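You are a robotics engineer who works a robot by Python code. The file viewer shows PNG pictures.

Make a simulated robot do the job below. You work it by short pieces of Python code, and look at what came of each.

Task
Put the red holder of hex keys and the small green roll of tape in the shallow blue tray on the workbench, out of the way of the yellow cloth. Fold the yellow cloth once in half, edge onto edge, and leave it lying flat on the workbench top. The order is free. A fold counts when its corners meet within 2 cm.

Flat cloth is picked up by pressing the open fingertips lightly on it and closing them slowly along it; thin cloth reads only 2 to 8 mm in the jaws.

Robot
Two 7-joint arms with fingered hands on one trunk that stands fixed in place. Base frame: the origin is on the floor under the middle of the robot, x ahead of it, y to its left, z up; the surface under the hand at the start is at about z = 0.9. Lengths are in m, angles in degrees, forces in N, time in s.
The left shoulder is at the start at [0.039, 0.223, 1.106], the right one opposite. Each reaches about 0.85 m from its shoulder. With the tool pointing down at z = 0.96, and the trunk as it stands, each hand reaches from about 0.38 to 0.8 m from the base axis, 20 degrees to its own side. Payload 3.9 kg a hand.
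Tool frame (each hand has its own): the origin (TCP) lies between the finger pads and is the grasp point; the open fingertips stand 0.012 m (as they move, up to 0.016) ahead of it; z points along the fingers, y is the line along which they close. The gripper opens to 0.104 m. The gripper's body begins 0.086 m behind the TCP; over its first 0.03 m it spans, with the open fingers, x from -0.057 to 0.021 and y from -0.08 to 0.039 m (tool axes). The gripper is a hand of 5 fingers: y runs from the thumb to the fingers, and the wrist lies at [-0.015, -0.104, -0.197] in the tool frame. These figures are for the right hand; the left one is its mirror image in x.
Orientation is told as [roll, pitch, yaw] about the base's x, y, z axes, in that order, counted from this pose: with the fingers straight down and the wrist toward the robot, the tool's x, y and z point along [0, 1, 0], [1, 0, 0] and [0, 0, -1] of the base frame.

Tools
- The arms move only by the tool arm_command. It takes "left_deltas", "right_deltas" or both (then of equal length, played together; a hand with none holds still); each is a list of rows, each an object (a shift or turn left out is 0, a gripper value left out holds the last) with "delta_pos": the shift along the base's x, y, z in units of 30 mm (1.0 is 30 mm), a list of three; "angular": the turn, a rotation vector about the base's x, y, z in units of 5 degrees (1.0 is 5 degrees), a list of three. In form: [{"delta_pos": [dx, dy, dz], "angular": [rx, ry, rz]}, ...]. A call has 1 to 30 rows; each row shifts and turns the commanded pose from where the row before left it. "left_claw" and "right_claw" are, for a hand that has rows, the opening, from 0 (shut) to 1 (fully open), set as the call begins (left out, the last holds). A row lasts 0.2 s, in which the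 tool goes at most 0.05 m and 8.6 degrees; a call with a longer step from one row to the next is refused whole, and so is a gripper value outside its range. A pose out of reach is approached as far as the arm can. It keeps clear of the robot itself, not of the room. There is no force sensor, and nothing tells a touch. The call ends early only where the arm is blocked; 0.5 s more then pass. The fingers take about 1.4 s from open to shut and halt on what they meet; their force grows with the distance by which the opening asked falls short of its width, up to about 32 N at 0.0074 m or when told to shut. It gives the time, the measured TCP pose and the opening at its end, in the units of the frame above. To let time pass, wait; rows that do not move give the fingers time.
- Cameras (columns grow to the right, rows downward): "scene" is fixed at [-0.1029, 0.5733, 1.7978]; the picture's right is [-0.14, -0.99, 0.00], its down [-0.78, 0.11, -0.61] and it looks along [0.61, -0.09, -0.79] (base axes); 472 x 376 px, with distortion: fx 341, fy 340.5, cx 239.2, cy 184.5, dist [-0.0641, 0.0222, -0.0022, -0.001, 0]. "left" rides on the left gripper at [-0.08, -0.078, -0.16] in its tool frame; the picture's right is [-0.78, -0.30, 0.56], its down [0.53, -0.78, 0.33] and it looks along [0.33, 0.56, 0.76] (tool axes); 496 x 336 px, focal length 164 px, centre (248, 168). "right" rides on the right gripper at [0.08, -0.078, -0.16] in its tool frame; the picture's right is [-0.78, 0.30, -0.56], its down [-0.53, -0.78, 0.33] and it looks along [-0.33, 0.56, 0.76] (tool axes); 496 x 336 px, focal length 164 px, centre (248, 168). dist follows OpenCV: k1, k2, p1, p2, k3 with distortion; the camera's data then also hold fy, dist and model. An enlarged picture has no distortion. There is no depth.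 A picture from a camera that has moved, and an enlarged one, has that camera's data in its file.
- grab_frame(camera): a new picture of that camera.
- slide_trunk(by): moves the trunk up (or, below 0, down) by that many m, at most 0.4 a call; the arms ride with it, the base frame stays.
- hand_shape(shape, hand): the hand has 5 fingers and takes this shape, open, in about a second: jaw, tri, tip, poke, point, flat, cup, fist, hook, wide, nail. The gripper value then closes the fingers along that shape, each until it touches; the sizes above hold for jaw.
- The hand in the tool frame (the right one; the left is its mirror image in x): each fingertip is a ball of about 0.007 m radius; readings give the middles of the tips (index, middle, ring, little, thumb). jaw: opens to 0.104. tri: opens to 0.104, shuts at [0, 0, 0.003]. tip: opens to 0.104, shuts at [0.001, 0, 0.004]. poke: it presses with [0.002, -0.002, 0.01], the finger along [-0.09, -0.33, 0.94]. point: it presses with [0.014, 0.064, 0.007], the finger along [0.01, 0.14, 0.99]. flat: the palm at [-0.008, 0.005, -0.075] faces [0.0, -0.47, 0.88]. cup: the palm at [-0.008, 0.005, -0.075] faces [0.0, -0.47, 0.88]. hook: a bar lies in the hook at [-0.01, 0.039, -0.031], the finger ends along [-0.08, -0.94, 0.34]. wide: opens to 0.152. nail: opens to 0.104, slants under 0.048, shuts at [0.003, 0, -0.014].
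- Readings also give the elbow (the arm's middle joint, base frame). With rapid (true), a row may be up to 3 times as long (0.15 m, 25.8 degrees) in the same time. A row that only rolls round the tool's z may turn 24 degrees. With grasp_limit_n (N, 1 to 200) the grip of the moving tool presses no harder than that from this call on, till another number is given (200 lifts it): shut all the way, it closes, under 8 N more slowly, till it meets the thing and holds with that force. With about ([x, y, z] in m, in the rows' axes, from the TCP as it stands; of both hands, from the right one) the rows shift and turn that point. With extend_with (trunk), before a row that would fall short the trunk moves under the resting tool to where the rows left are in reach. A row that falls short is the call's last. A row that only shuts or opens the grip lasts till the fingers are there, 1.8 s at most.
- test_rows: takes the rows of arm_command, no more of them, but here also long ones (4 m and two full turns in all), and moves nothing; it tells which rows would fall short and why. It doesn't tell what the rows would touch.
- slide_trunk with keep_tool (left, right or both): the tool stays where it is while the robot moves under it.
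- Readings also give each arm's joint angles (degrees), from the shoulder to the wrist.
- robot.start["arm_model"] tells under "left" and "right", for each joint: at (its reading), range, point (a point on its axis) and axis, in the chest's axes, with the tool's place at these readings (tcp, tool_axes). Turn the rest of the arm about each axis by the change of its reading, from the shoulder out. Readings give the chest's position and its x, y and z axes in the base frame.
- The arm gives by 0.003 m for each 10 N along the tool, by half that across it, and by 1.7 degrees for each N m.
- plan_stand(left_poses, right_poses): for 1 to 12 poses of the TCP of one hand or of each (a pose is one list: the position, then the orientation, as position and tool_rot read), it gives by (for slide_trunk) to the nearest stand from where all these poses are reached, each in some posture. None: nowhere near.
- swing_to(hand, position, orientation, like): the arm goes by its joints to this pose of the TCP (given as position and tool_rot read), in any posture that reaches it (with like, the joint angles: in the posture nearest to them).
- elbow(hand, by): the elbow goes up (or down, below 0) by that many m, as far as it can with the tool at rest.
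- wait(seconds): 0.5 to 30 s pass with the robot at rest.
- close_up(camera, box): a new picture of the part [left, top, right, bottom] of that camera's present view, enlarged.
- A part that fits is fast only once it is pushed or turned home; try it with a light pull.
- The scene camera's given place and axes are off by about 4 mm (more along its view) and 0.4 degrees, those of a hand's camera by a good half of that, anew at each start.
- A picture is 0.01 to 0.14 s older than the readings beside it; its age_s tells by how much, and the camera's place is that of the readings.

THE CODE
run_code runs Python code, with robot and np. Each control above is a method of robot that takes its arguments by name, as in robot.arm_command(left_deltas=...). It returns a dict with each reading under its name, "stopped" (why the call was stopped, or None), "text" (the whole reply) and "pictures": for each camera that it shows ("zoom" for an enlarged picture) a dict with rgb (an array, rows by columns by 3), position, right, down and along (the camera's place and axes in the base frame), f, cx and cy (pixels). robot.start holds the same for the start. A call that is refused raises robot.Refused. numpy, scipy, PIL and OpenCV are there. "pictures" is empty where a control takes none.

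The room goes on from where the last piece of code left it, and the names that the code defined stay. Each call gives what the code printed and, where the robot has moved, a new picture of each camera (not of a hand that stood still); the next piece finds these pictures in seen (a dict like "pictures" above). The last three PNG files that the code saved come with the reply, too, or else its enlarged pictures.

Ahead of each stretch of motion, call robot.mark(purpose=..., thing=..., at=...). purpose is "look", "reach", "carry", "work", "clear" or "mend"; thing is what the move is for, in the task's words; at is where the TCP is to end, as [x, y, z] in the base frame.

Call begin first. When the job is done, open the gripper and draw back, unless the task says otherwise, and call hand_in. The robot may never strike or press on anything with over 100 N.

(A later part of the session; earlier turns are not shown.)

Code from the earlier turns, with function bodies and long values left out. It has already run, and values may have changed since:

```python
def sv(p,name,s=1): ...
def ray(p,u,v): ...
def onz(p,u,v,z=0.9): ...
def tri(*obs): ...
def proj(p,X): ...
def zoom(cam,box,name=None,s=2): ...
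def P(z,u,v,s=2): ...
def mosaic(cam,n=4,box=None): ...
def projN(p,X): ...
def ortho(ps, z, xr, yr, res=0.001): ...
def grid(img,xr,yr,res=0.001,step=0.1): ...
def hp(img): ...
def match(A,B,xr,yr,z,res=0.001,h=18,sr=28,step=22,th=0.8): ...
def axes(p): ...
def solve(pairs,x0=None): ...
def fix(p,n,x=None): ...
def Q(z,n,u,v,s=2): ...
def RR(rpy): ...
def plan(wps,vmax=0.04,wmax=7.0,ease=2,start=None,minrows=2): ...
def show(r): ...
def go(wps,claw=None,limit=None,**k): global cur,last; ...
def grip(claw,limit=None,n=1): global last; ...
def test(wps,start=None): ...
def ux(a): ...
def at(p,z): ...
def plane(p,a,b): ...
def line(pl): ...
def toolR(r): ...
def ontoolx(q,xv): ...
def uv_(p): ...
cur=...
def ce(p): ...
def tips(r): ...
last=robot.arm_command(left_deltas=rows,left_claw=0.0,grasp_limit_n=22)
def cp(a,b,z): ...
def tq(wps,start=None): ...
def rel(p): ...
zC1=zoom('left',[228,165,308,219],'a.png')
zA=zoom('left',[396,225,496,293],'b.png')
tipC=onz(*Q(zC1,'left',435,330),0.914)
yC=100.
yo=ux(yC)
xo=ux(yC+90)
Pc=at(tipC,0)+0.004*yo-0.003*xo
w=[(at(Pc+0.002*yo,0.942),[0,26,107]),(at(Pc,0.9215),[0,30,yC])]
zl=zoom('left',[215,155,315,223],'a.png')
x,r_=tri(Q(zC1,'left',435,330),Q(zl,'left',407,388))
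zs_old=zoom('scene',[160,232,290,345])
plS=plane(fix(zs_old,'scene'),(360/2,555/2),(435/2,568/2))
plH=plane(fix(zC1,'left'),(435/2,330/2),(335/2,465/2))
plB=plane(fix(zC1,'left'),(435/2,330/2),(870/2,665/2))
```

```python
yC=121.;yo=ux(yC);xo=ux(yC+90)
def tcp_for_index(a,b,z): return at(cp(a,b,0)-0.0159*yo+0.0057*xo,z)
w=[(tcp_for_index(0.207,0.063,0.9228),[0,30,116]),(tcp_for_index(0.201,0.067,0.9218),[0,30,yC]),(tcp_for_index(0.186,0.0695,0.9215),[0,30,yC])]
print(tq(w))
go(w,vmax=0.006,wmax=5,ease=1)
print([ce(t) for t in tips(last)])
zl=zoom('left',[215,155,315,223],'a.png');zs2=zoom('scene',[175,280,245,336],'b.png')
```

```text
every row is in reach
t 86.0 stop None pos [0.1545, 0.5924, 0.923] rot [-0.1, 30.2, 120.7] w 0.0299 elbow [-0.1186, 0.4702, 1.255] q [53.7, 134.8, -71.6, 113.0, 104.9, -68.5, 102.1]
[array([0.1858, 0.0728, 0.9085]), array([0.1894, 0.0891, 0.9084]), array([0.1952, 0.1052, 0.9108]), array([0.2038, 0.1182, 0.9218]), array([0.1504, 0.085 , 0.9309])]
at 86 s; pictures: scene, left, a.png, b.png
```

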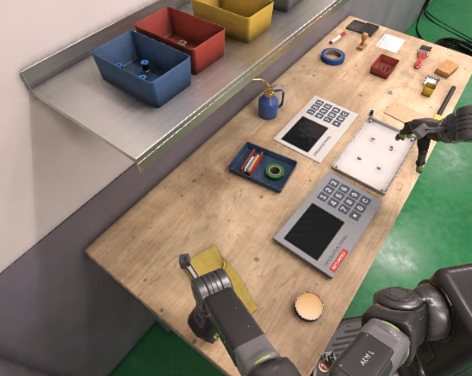

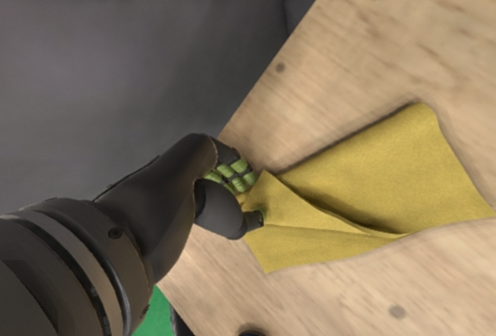

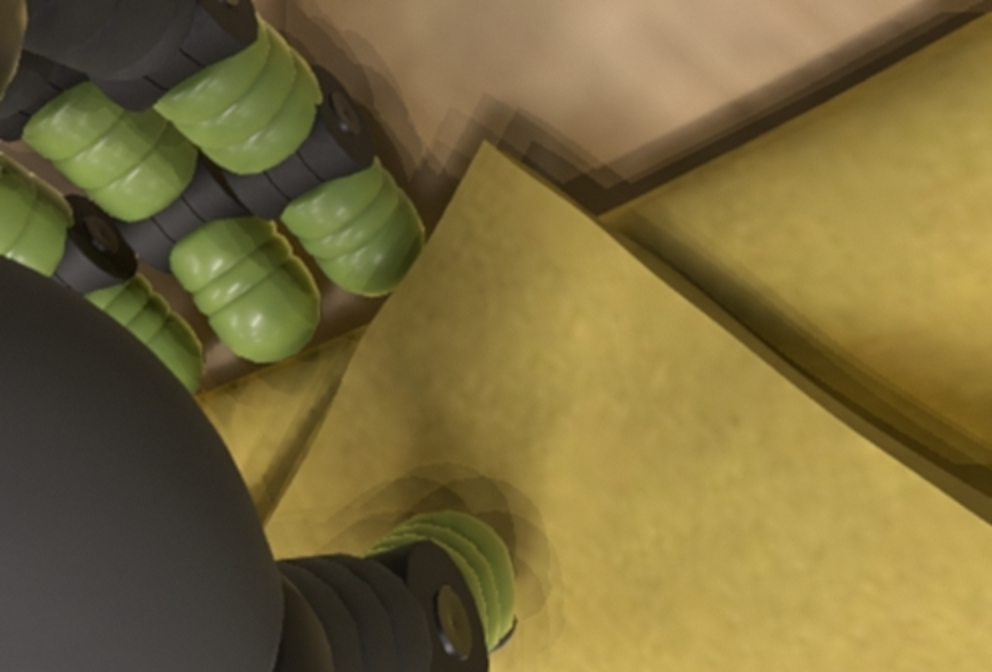

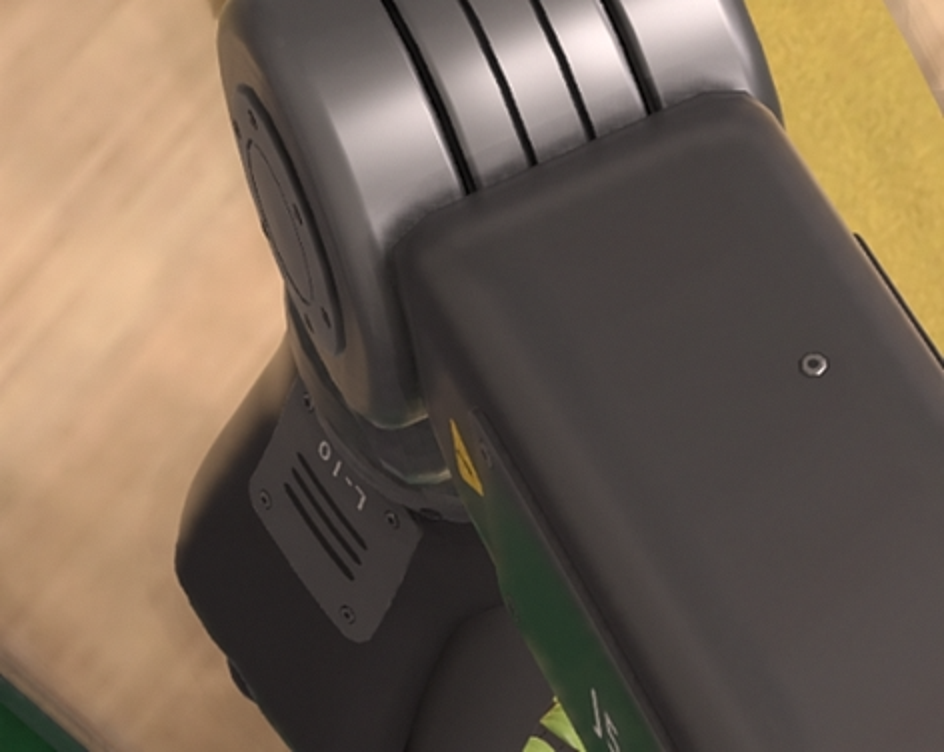

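```python
for z in (0.911,0.915,0.92,0.925):
    print(z,[ce(onz(*Q(zl,'left',*q),z)) for q in [(483,141),(425,245),(385,300),(330,400)]])
print('crease',[ce(onz(*Q(zl,'left',*q),0.907)) for q in [(985,13),(600,215),(360,330),(200,393)]])
print([proj(fix(zl,'left'),t)*2 for t in tips(last)])
```

```text
0.911 [array([0.1863, 0.0543, 0.911 ]), array([0.1819, 0.0686, 0.911 ]), array([0.1803, 0.0773, 0.911 ]), array([0.1758, 0.0918, 0.911 ])]
0.915 [array([0.186 , 0.0532, 0.915 ]), array([0.1817, 0.0672, 0.915 ]), array([0.1801, 0.0757, 0.915 ]), array([0.1757, 0.09  , 0.915 ])]
0.92 [array([0.1855, 0.0519, 0.92  ]), array([0.1814, 0.0655, 0.92  ]), array([0.1799, 0.0738, 0.92  ]), array([0.1756, 0.0877, 0.92  ])]
0.925 [array([0.1851, 0.0506, 0.925 ]), array([0.1811, 0.0639, 0.925 ]), array([0.1796, 0.0719, 0.925 ]), array([0.1754, 0.0854, 0.925 ])]
crease [array([0.1588, 0.0035, 0.907 ]), array([0.1704, 0.0508, 0.907 ]), array([0.1799, 0.0841, 0.907 ]), array([0.1882, 0.1072, 0.907 ])]
[array([386.5598, 240.8673]), array([281.6379, 301.8296]), array([163.9114, 350.7596]), array([ 18.8126, 383.7142]), array([464.5265, 583.1809])]
at 86 s; pictures: none, as the robot has not moved
```

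```python
go([(cur['p']-0.012*xo+0.001*yo,[0,30,yC])],vmax=0.006,ease=0)
print([ce(t) for t in tips(last)])
zl_old=zl
zl=zoom('left',[215,155,315,223],'a.png')
```

```text
t 87.1 stop None pos [0.1645, 0.5999, 0.923] rot [-0.2, 30.3, 120.7] w 0.0299 elbow [-0.1118, 0.4734, 1.2513] q [52.9, 132.8, -70.4, 110.7, 105.0, -69.2, 102.0]
[array([0.185 , 0.0604, 0.9085]), array([0.1886, 0.0766, 0.9084]), array([0.1944, 0.0928, 0.9107]), array([0.203 , 0.1057, 0.9217]), array([0.1497, 0.0725, 0.9309])]
at 87 s; pictures: scene, left, a.png
```

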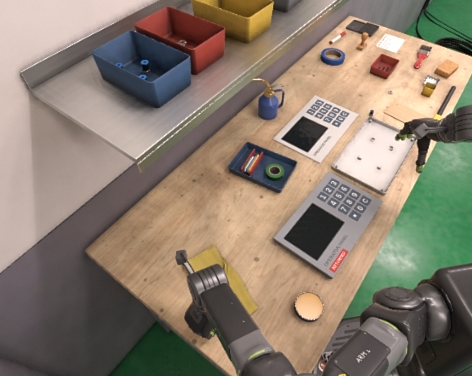

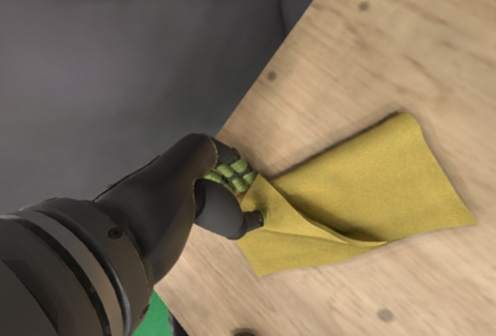

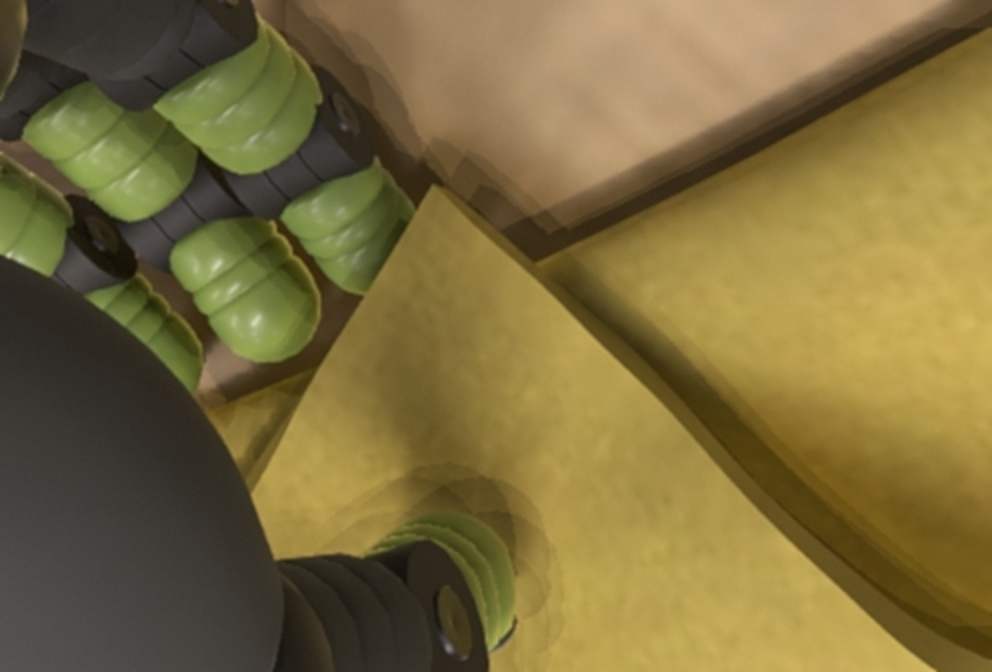

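```python
d=(0.001*yo+np.array([0,0,0.0015]))
rows=[{'delta_pos':[0,0,0]}]+[{'delta_pos':(d/0.03).tolist()}]*3+[{'delta_pos':[0,0,0]}]*2
last=robot.arm_command(left_deltas=rows,left_claw=0.0,grasp_limit_n=7.5);show(last);cur['p']=cur['p']+3*d
print(last['left_fingertips'],[ce(t) for t in tips(last)])
zl=zoom('left',[215,155,315,223],'a.png')
```

```text
t 89.3 stop None pos [0.1626, 0.6018, 0.9282] rot [-0.2, 30.3, 120.7] w 0.0001 elbow [-0.1076, 0.4745, 1.2538] q [53.0, 133.2, -70.1, 110.1, 105.6, -69.8, 101.1]
[[-0.0074, 0.0046, 0.0037], [0.0111, 0.0006, 0.0044], [0.0282, 0.0003, 0.0003], [0.0434, 0.0027, -0.0121], [-0.0013, -0.0104, 0.0043]] [array([0.1739, 0.0612, 0.9227]), array([0.1732, 0.0801, 0.9241]), array([0.1779, 0.0967, 0.9277]), array([0.1886, 0.1103, 0.9372]), array([0.1619, 0.0695, 0.9297])]
at 89 s; pictures: scene, left, a.png
```

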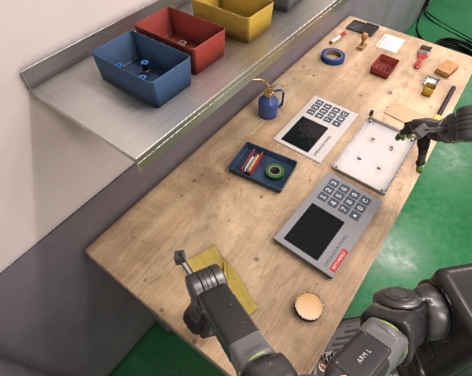

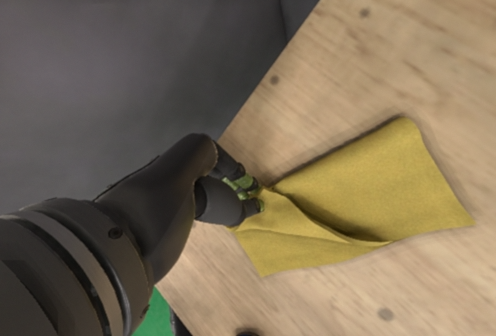

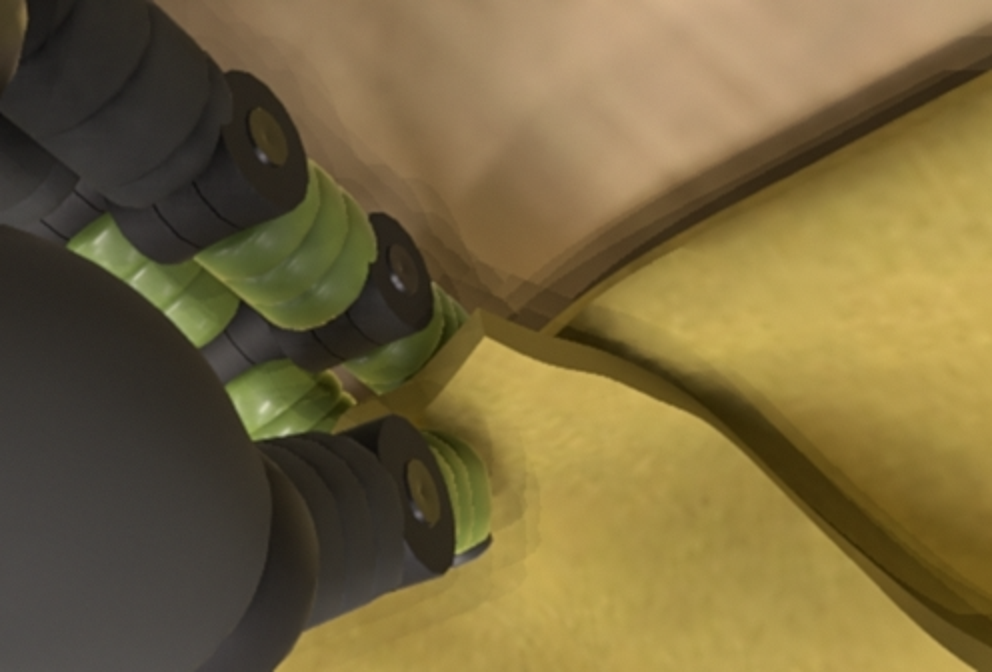

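```python
print(ce(cur['p']),ce(np.array(last['left_position'])))
w=[(cp(0.165,0.068,0.945),[0,24,121]),(cp(0.143,0.088,0.962),[0,14,121]),(cp(0.119,0.113,0.953),[0,4,122]),(cp(0.107,0.128,0.934),[0,-3,124])]
print(tq(w+[(cp(0.104,0.134,0.919),[0,-5,125]),(cp(0.098,0.136,0.96),[0,-3,125])]))
robot.mark(purpose='work',thing='yellow cloth',at=cp(0.104,0.135,0.92).tolist())
go(w,claw=0.0,limit=15,vmax=0.011,wmax=5,ease=1)
print(last['left_fingertips'],[ce(t) for t in tips(last)])
zl=zoom('left',[200,130,460,306],'a.png');zs2=zoom('scene',[160,232,290,345],'b.png')
```

```text
[0.1732 0.0652 0.926 ] [0.1731 0.0689 0.9282]
every row is in reach
t 92.1 stop None pos [0.1588, 0.5113, 0.936] rot [-0.1, -2.7, 124.1] w 0.0001 elbow [-0.0329, 0.4855, 1.2931] q [31.4, 129.5, -44.0, 140.5, 85.2, -91.1, 152.4]
[[-0.0022, 0.0046, 0.0037], [0.0099, 0.0017, 0.0049], [0.0282, 0.0003, 0.0003], [0.0434, 0.0027, -0.0121], [0.0004, -0.0104, 0.0043]] [array([0.1111, 0.1277, 0.9325]), array([0.1096, 0.14  , 0.9312]), array([0.11  , 0.1584, 0.9357]), array([0.1135, 0.1733, 0.9481]), array([0.0965, 0.1319, 0.9312])]
at 92 s; pictures: scene, left, a.png, b.png
```

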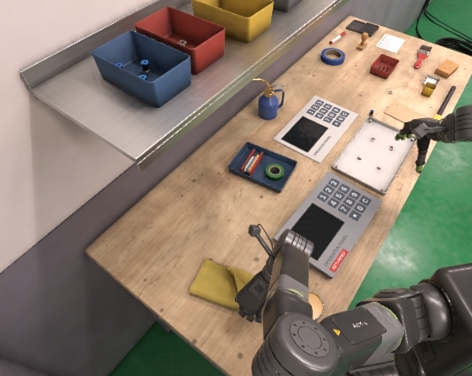

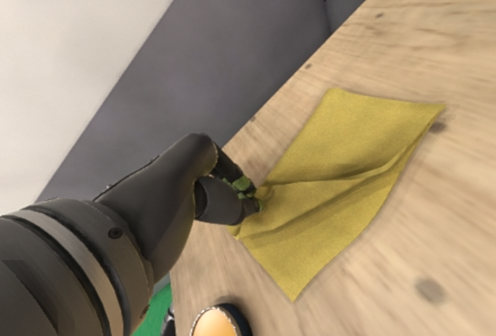

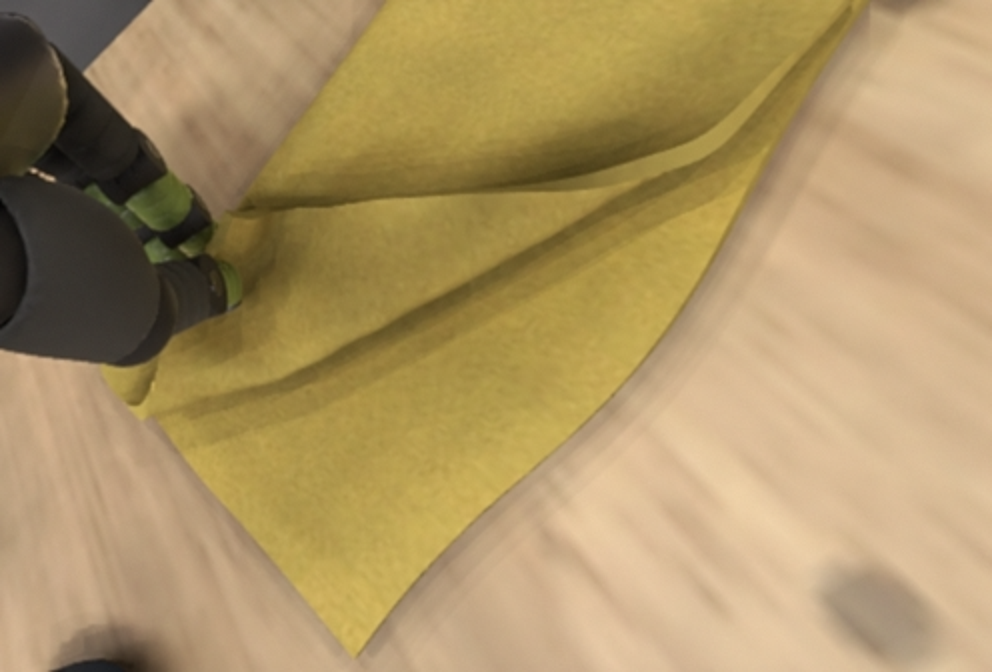

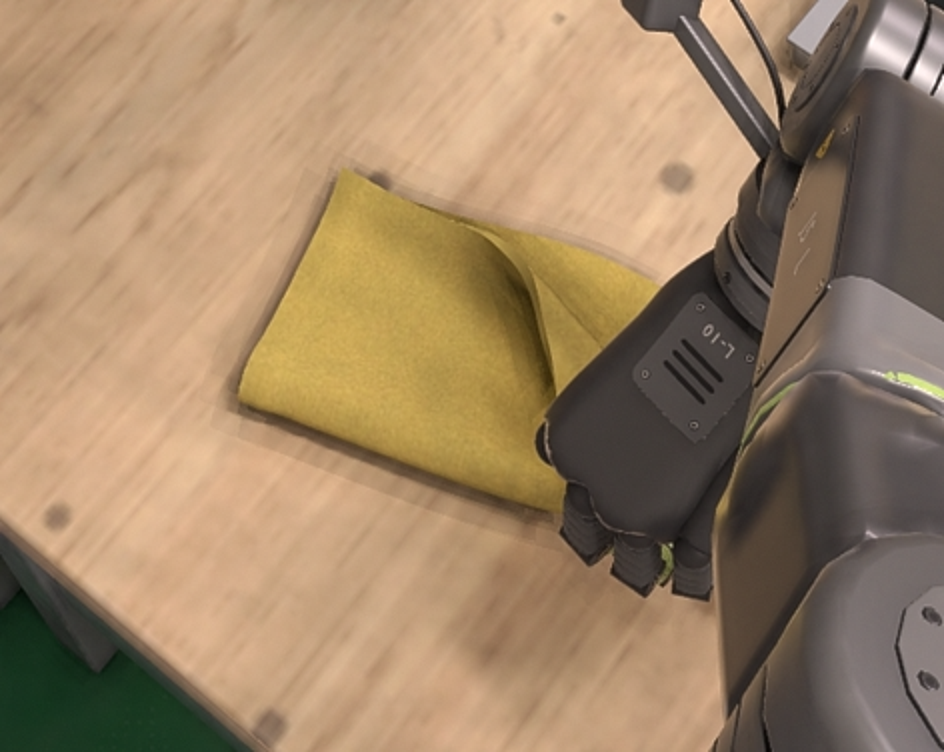

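```python
za=zoom('left',[215,165,305,246],'a.png')
print('A/B',ce(onz(*Q(zs2,'scene',345,169),.908)),'crease B',ce(onz(*Q(zs2,'scene',238,398),.907)),ce(onz(*Q(zs2,'scene',560,513),.907)),'D',ce(onz(*Q(zl,'left',357,657),.904)))
for z in (.907,.915,.925,.935):
    print(z,'tip',ce(onz(*Q(zl,'left',228,215),z)),'crease',ce(onz(*Q(zl,'left',246,200),z)),'roll',ce(onz(*Q(zl,'left',145,417),z)),'crease end',ce(onz(*Q(zl,'left',103,372),z)))
zb_=zoom('scene',[215,275,285,331],'b.png')
```

```text
A/B [ 0.0766 -0.056   0.908 ] crease B [ 0.1777 -0.0173  0.907 ] [0.1247 0.1126 0.907 ] D [0.0052 0.1532 0.904 ]
0.907 tip [0.1285 0.1285 0.907 ] crease [0.1289 0.1199 0.907 ] roll [0.0849 0.1885 0.907 ] crease end [0.1078 0.1998 0.907 ]
0.915 tip [0.1235 0.1257 0.915 ] crease [0.1238 0.1175 0.915 ] roll [0.0817 0.1831 0.915 ] crease end [0.1036 0.1939 0.915 ]
0.925 tip [0.1171 0.1223 0.925 ] crease [0.1174 0.1145 0.925 ] roll [0.0777 0.1764 0.925 ] crease end [0.0984 0.1865 0.925 ]
0.935 tip [0.1108 0.1189 0.935 ] crease [0.1111 0.1116 0.935 ] roll [0.0738 0.1697 0.935 ] crease end [0.0932 0.1792 0.935 ]
at 92 s; pictures: a.png, b.png
```

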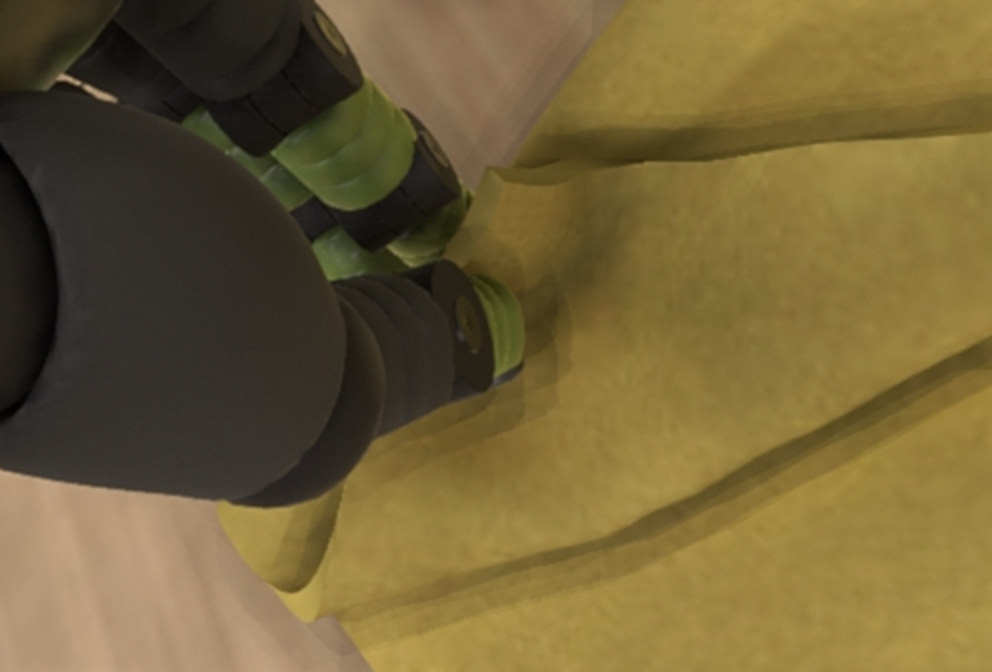

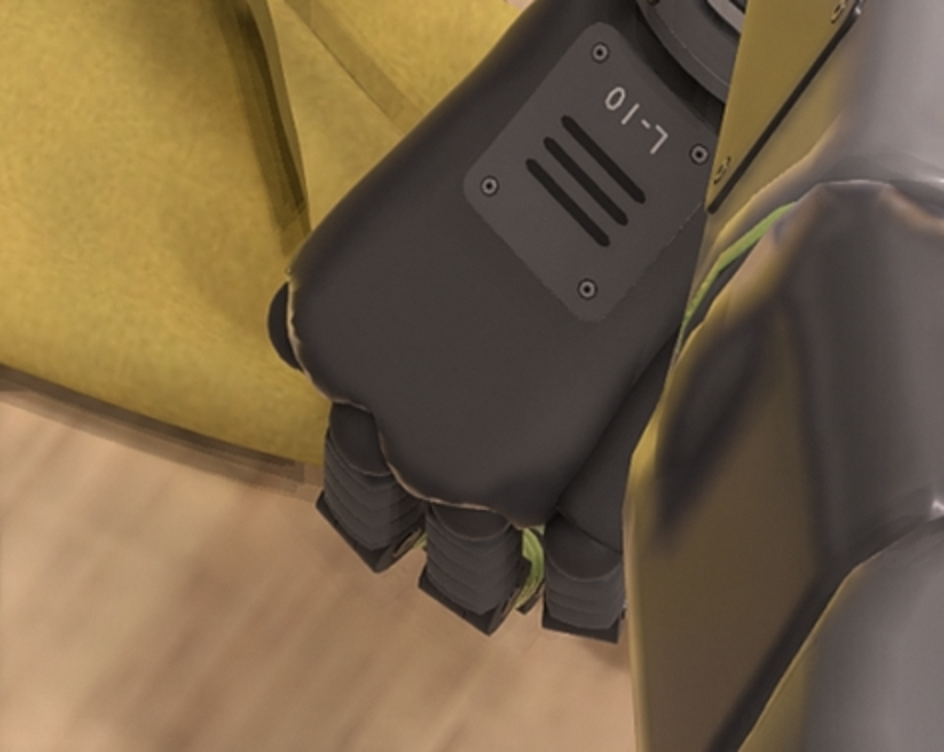

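```python
print(cp(0.024,0.153,0.92))
for yaw,pit in ((105,-15),(120,-15),(135,-15),(150,-15),(135,0),(150,0)):
    print(yaw,pit,robot.plan_stand(left_poses=[[*cp(0.115,0.135,0.923),0,30,145],[*cp(0.025,0.152,0.92),0,pit,yaw]])['text'],'|',tq([(cp(0.115,0.135,0.923),[0,30,145]),(cp(0.07,0.14,0.96),[0,10,(145+yaw)/2]),(cp(0.025,0.152,0.92),[0,pit,yaw])]))
```

```text
[0.1951 0.4337 0.92  ]
105 -15 by: 0.1 | left hand would fall short: row 3 (row 3: joint 4 at its end (1 is at the shoulder); short by 0.046 m and 24.0 degrees; the last pose is in reach with
120 -15 by: 0.1 | left hand would fall short: row 3 (row 3: joint 4, 7 at its end (1 is at the shoulder); short by 0.022 m and 10.0 degrees; the last pose is in reach w
135 -15 by: 0.0 | left hand would fall short: row 3 (row 3: joint 2, 7 at its end (1 is at the shoulder); short by 0.015 m and 6.0 degrees; another posture of the arm r
150 -15 by: 0.0 | left hand would fall short: row 3 (row 3: joint 2, 7 at its end (1 is at the shoulder); short by 0.021 m and 8.0 degrees; another posture of the arm r
135 0 by: 0.0 | every row is in reach
150 0 by: 0.0 | every row is in reach
at 92 s; pictures: scene
```

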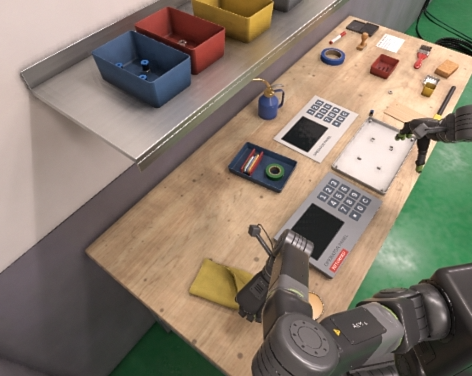

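```python
robot.mark(purpose='mend',thing='yellow cloth',at=cp(0.112,0.129,0.926).tolist())
w=[(cp(0.112,0.129,0.9255),[0,30,132])]
print(tq(w))
go(w,vmax=0.006,wmax=6,ease=1)
za=zoom('left',[215,155,315,223],'a.png')
grip(0.42,limit=7.5,n=3)
print([ce(t) for t in tips(last)])
zl=zoom('left',[205,150,335,238],'b.png')
```

```text
every row is in reach
t 93.7 stop None pos [0.1527, 0.5144, 0.9253] rot [-0.2, 30.1, 131.7] w 0.0001 elbow [-0.1389, 0.4499, 1.2646] q [55.1, 139.6, -68.3, 129.8, 103.4, -70.1, 126.2]
t 95.3 stop None pos [0.1529, 0.5143, 0.9253] rot [-0.3, 30.0, 131.7] w 0.0434 elbow [-0.1373, 0.4504, 1.2678] q [55.0, 139.6, -68.2, 129.9, 103.3, -70.2, 126.3]
[[-0.0061, 0.0288, 0.0044], [0.0107, 0.0287, 0.0035], [0.0276, 0.0301, 0.0005], [0.0415, 0.0322, -0.0123], [0.0003, -0.0296, 0.0029]]
[array([0.1356, 0.1274, 0.9071]), array([0.1355, 0.1442, 0.9079]), array([0.1378, 0.1611, 0.9097]), array([0.1457, 0.1753, 0.9197]), array([0.0856, 0.1326, 0.9376])]
at 95 s; pictures: scene, left, a.png, b.png
```

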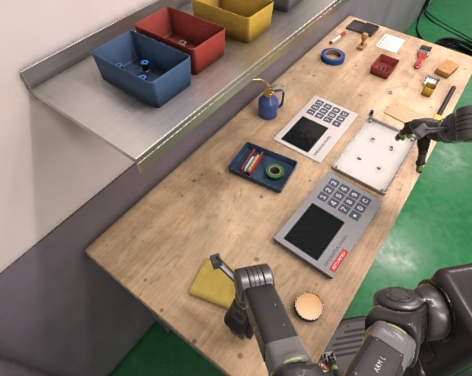

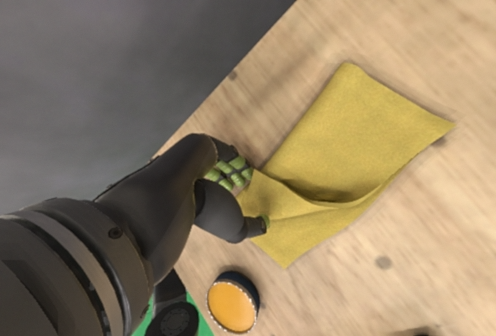

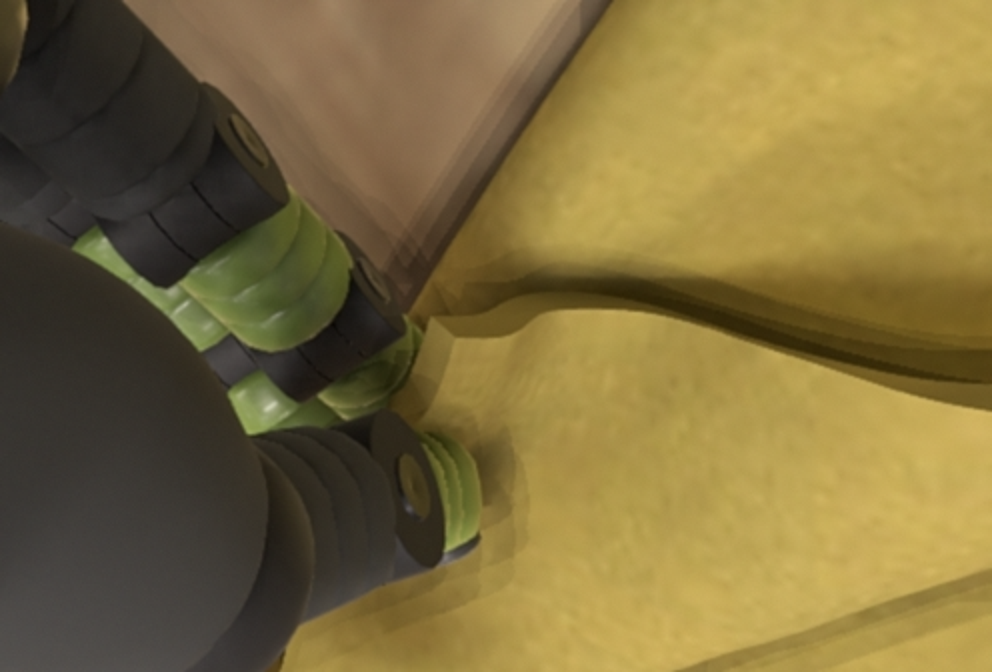

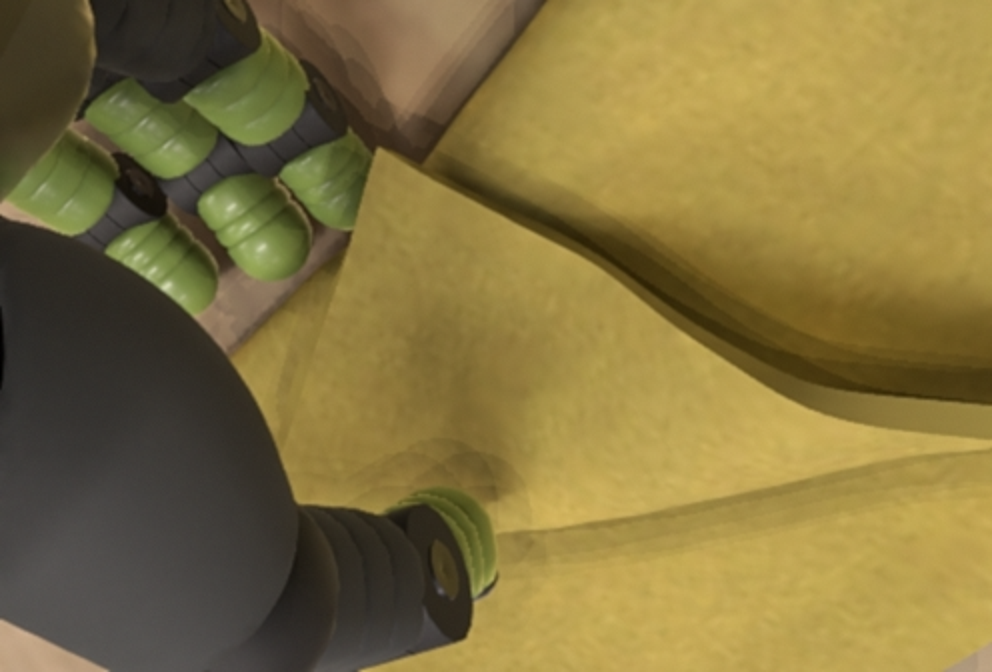

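```python
yC=132.;yo=ux(yC);xo=ux(yC+90);pt=np.array(last['left_position'])
print('tips',[rel(t) for t in tips(last)])
print('crease',[rel(onz(*Q(zl,'left',*q),0.907)) for q in [(545,2),(425,162),(335,260),(232,355)]])
for z in (0.917,0.922,0.927): print(z,'tip,side,BC',[rel(onz(*Q(zl,'left',*q),z)) for q in [(377,148),(352,235),(310,380),(600,265)]])
print('roll',[rel(onz(*Q(zl,'left',*q),0.92)) for q in [(500,533),(700,500)]])
Lq=robot.grab_frame(camera='left')['pictures']['left'];Lqf=fix(Lq,'left')
print('D',ce(onz(Lqf,286,268.5,.904)),'A/B',ce(onz(Lqf,454,124,.908)),'crease B',ce(onz(Lqf,346,62,.908)))
```

```text
tips [array([ 0.0227, -0.0062,  0.9071]), array([0.0231, 0.0106, 0.9079]), array([0.0259, 0.0275, 0.9097]), array([0.0341, 0.0414, 0.9197]), array([-0.0271,  0.0004,  0.9376])]
crease [array([ 0.0282, -0.0472,  0.907 ]), array([ 0.0177, -0.0163,  0.907 ]), array([0.0123, 0.0065, 0.907 ]), array([0.0081, 0.0329, 0.907 ])]
0.917 tip,side,BC [array([ 0.0233, -0.0139,  0.917 ]), array([ 0.014 , -0.0023,  0.917 ]), array([-0.0022,  0.0177,  0.917 ]), array([-0.0103, -0.0334,  0.917 ])]
0.922 tip,side,BC [array([ 0.0229, -0.0155,  0.922 ]), array([ 0.0139, -0.0043,  0.922 ]), array([-0.0019,  0.0153,  0.922 ]), array([-0.0097, -0.0345,  0.922 ])]
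0.927 tip,side,BC [array([ 0.0226, -0.0171,  0.927 ]), array([ 0.0137, -0.0062,  0.927 ]), array([-0.0015,  0.0128,  0.927 ]), array([-0.0092, -0.0356,  0.927 ])]
roll [array([-0.0374,  0.0026,  0.92  ]), array([-0.0467, -0.0271,  0.92  ])]
D [0.0073 0.1575 0.904 ] A/B [ 0.0766 -0.0552  0.908 ] crease B [ 0.1785 -0.0187  0.908 ]
at 95 s; pictures: none, as the robot has not moved
```

```python
p0=cur['p'].copy()
go([(p0+0.009*yo-0.008*xo+[0,0,0.0005],[0,30,yC])],vmax=0.006,ease=0)
go([(cur['p']+0.010*yo+[0,0,-0.0045],[0,30,yC])],claw=0.19,limit=7.5,vmax=0.004,ease=0)
print([rel(t) for t in tips(last)])
zl=zoom('left',[205,150,335,238],'b.png')
```

```text
t 96.2 stop None pos [0.1533, 0.5255, 0.9264] rot [-0.2, 30.0, 131.7] w 0.0434 elbow [-0.1357, 0.4508, 1.2652] q [55.0, 139.1, -68.7, 127.5, 103.6, -70.4, 124.2]
t 97.3 stop None pos [0.1494, 0.5333, 0.9235] rot [-0.3, 30.0, 131.7] w 0.0234 elbow [-0.1356, 0.4501, 1.2637] q [55.5, 139.4, -70.6, 126.4, 103.1, -69.6, 122.4]
[array([ 0.0294, -0.0163,  0.9116]), array([0.0309, 0.0016, 0.9108]), array([0.0311, 0.0183, 0.914 ]), array([0.0391, 0.0326, 0.9235]), array([-0.0003, -0.0108,  0.931 ])]
at 97 s; pictures: scene, left, b.png
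```

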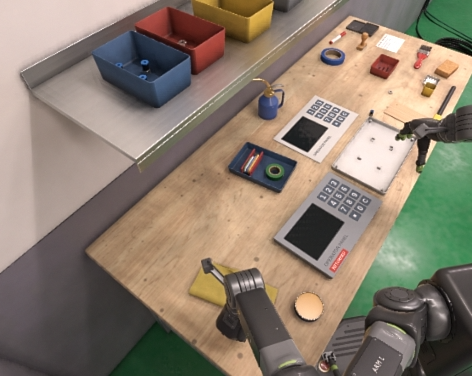

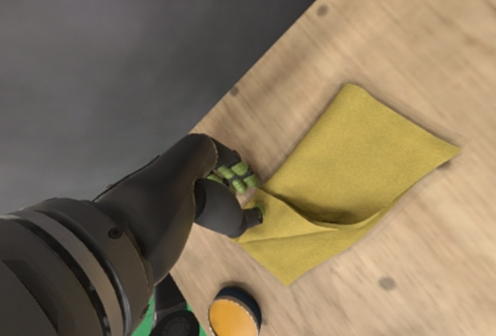

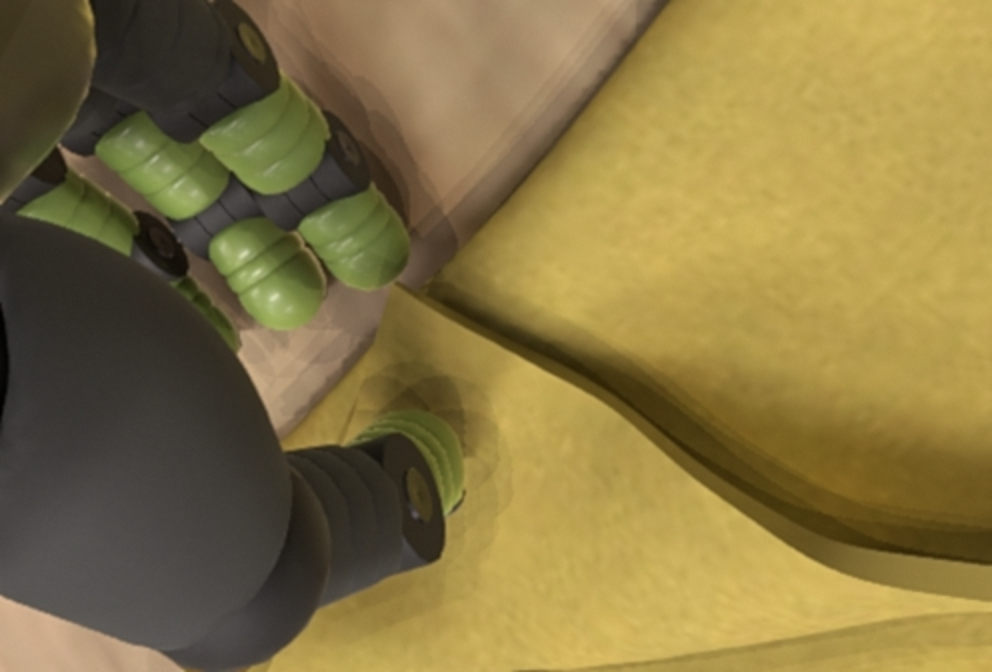

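```python
zl_old=zl
go([(cur['p']+0.001*yo+[0,0,-0.0048],[0,23,yC])],vmax=0.003,wmax=4,ease=0)
print([rel(t) for t in tips(last)])
zl=zoom('left',[215,160,305,221],'a.png')
```

```text
t 98.2 stop None pos [0.1478, 0.534, 0.9188] rot [0.2, 23.3, 131.8] w 0.0207 elbow [-0.1209, 0.4586, 1.2754] q [50.6, 137.8, -67.2, 129.0, 98.0, -71.2, 129.5]
[array([ 0.0323, -0.0155,  0.9084]), array([0.0323, 0.0017, 0.9087]), array([0.0338, 0.0191, 0.9113]), array([0.0414, 0.0335, 0.9237]), array([ 0.0007, -0.0086,  0.923 ])]
at 98 s; pictures: scene, left, a.png
```

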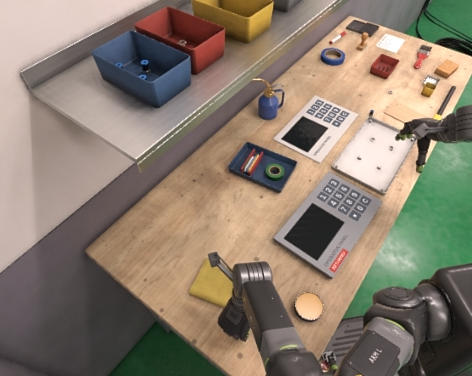

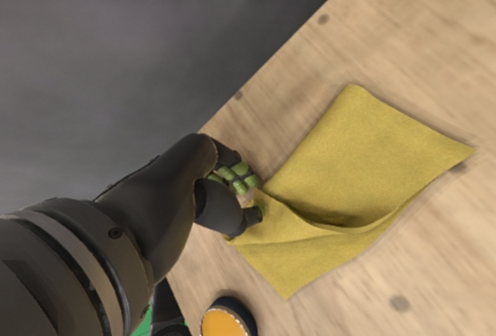

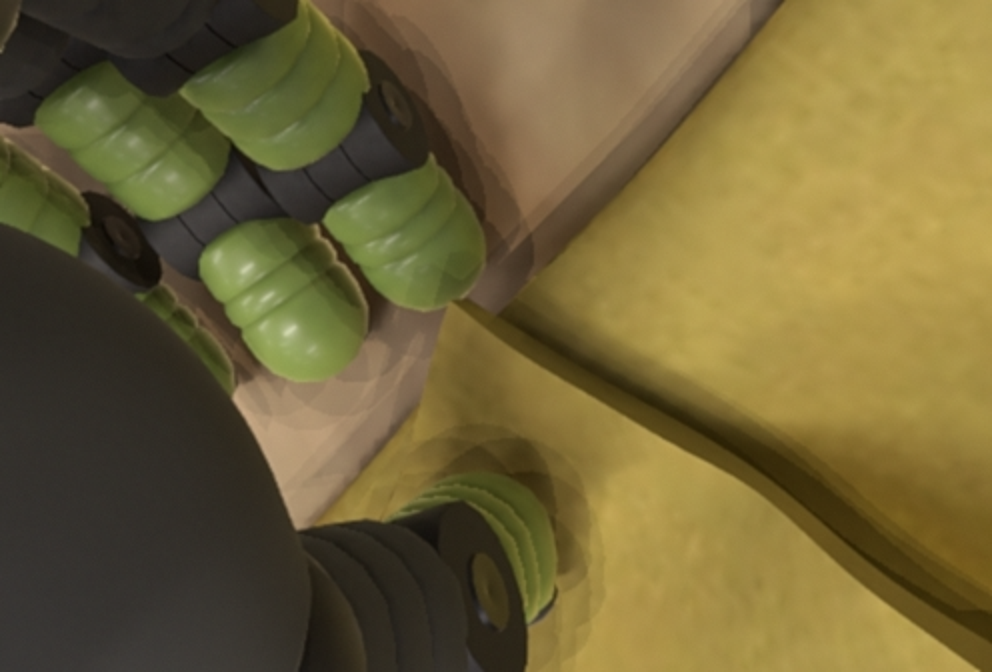

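```python
go([(cur['p']+0.005*yo+[0,0,-0.0003],[0,25,yC])],claw=0.10,limit=7.5,vmax=0.003,wmax=2,ease=0)
print([rel(t) for t in tips(last)])
zl=zoom('left',[215,160,305,221],'a.png')
```

```text
t 99.0 stop None pos [0.1435, 0.5374, 0.9183] rot [-0.3, 25.0, 131.7] w 0.0149 elbow [-0.1237, 0.4564, 1.2723] q [52.2, 138.7, -69.3, 128.1, 98.8, -69.8, 126.9]
[array([ 0.0327, -0.0144,  0.9119]), array([0.0327, 0.0026, 0.9101]), array([0.0315, 0.0198, 0.9142]), array([0.0391, 0.0347, 0.9251]), array([ 0.0174, -0.0093,  0.921 ])]
at 99 s; pictures: scene, left, a.png
```

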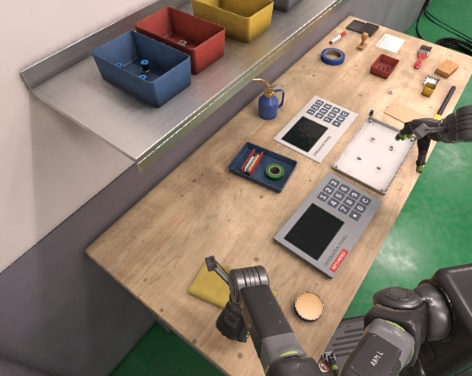

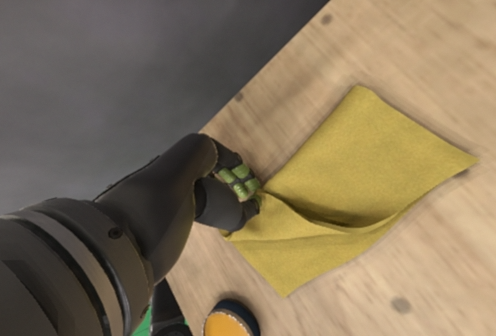

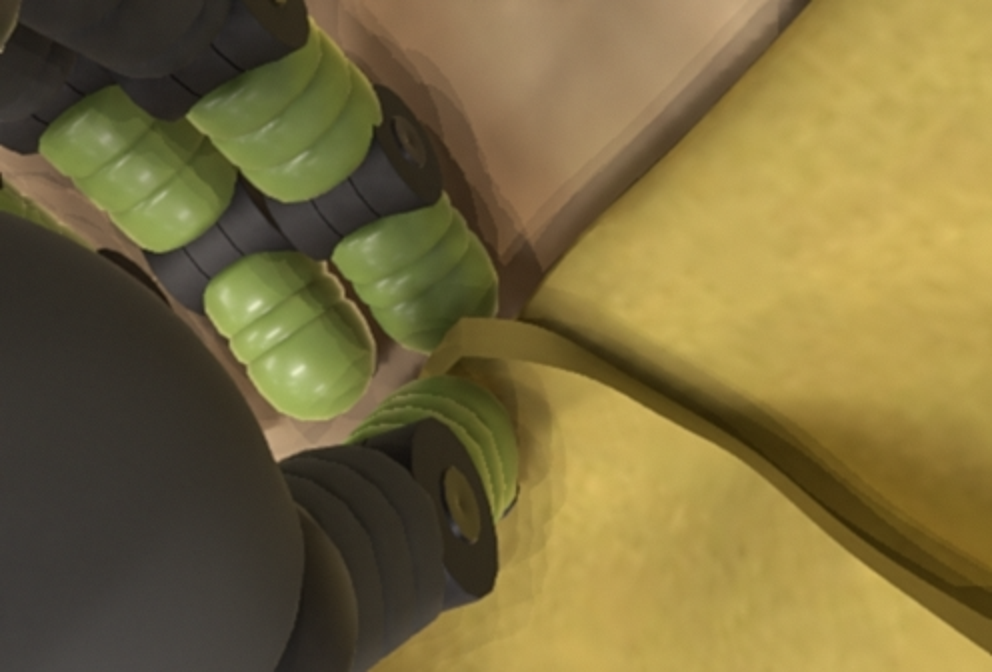

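```python
go([(cur['p']+0.001*yo+[0,0,0.0005],[0,25,yC])],claw=0.0,limit=7.5,vmax=0.0004,wmax=2,ease=0)
print([rel(t) for t in tips(last)])
za=zoom('left',[215,160,305,221],'a.png')
go([(cur['p']+0.002*yo+[0,0,0.022],[0,22,yC])],claw=0.0,limit=10,vmax=0.006,wmax=2,ease=1)
print(last['left_fingertips'])
zl=zoom('left',[205,150,335,238],'b.png')
```

```text
t 100.2 stop None pos [0.1431, 0.5384, 0.9171] rot [-0.3, 25.0, 131.7] w 0.0078 elbow [-0.1253, 0.456, 1.2761] q [52.3, 138.9, -69.3, 128.0, 98.9, -69.9, 126.5]
[array([ 0.0325, -0.0147,  0.9096]), array([0.032 , 0.0018, 0.9109]), array([0.0309, 0.0196, 0.9141]), array([0.0378, 0.0342, 0.9254]), array([ 0.0186, -0.0093,  0.9186])]
t 102.2 stop None pos [0.1415, 0.5408, 0.9399] rot [-0.3, 22.2, 131.7] w 0.0041 elbow [-0.1276, 0.4463, 1.2812] q [51.4, 140.1, -64.8, 128.2, 100.0, -74.1, 127.0]
[[-0.0058, 0.0095, 0.0044], [0.0109, 0.0043, 0.0019], [0.0281, 0.0034, 0.0002], [0.0435, 0.006, -0.0122], [0.0003, -0.0048, 0.001]]
at 102 s; pictures: scene, left, a.png, b.png
```

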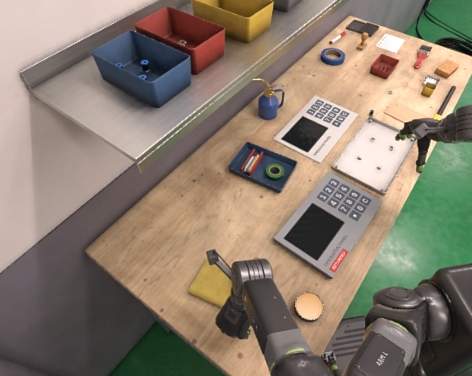

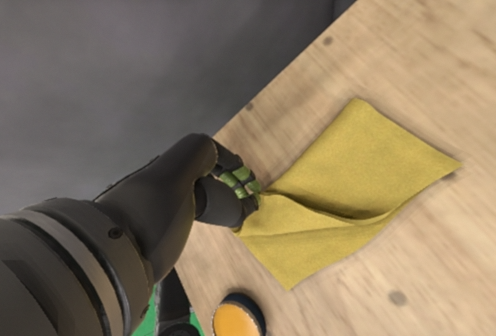

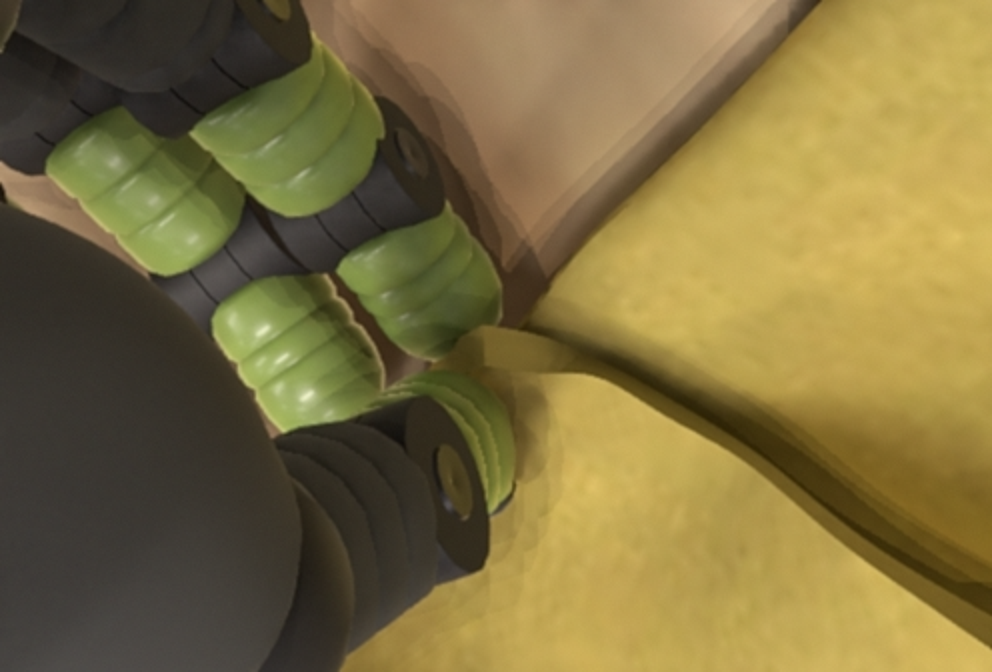

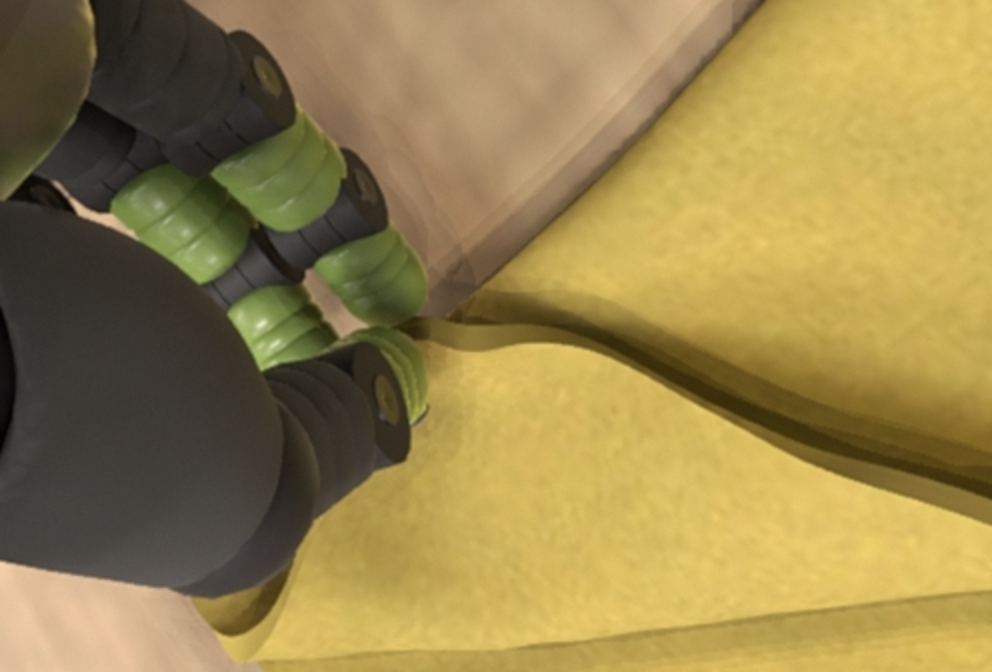

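```python
print('now',[rel(onz(*Q(zl,'left',*q),0.907)) for q in [(762,2),(620,160),(490,280),(450,315)]])
print('before',[rel(onz(*Q(za,'left',*q),0.907)) for q in [(820,2),(680,155),(560,275),(525,325)]])
print('tip',[rel(onz(*Q(zl,'left',400,325),z)) for z in (0.92,0.935)],[rel(t) for t in tips(last)])
Lq=robot.grab_frame(camera='left')['pictures']['left'];Lqf=fix(Lq,'left')
zD=zoom('left',[225,215,345,300],'a.png');zAB=zoom('left',[335,85,475,190],'b.png')
```

```text
now [array([ 0.0428, -0.0833,  0.907 ]), array([ 0.0334, -0.0508,  0.907 ]), array([ 0.0278, -0.0208,  0.907 ]), array([ 0.0262, -0.0113,  0.907 ])]
before [array([ 0.0376, -0.0641,  0.907 ]), array([ 0.0321, -0.0432,  0.907 ]), array([ 0.028 , -0.0249,  0.907 ]), array([ 0.0254, -0.0185,  0.907 ])]
tip [array([ 0.0283, -0.0072,  0.92  ]), array([ 0.0272, -0.013 ,  0.935 ])] [array([ 0.0344, -0.0151,  0.9323]), array([0.0306, 0.0016, 0.9365]), array([0.0305, 0.0188, 0.9383]), array([0.0376, 0.0342, 0.9487]), array([ 0.0225, -0.0089,  0.9408])]
at 102 s; pictures: a.png, b.png
```

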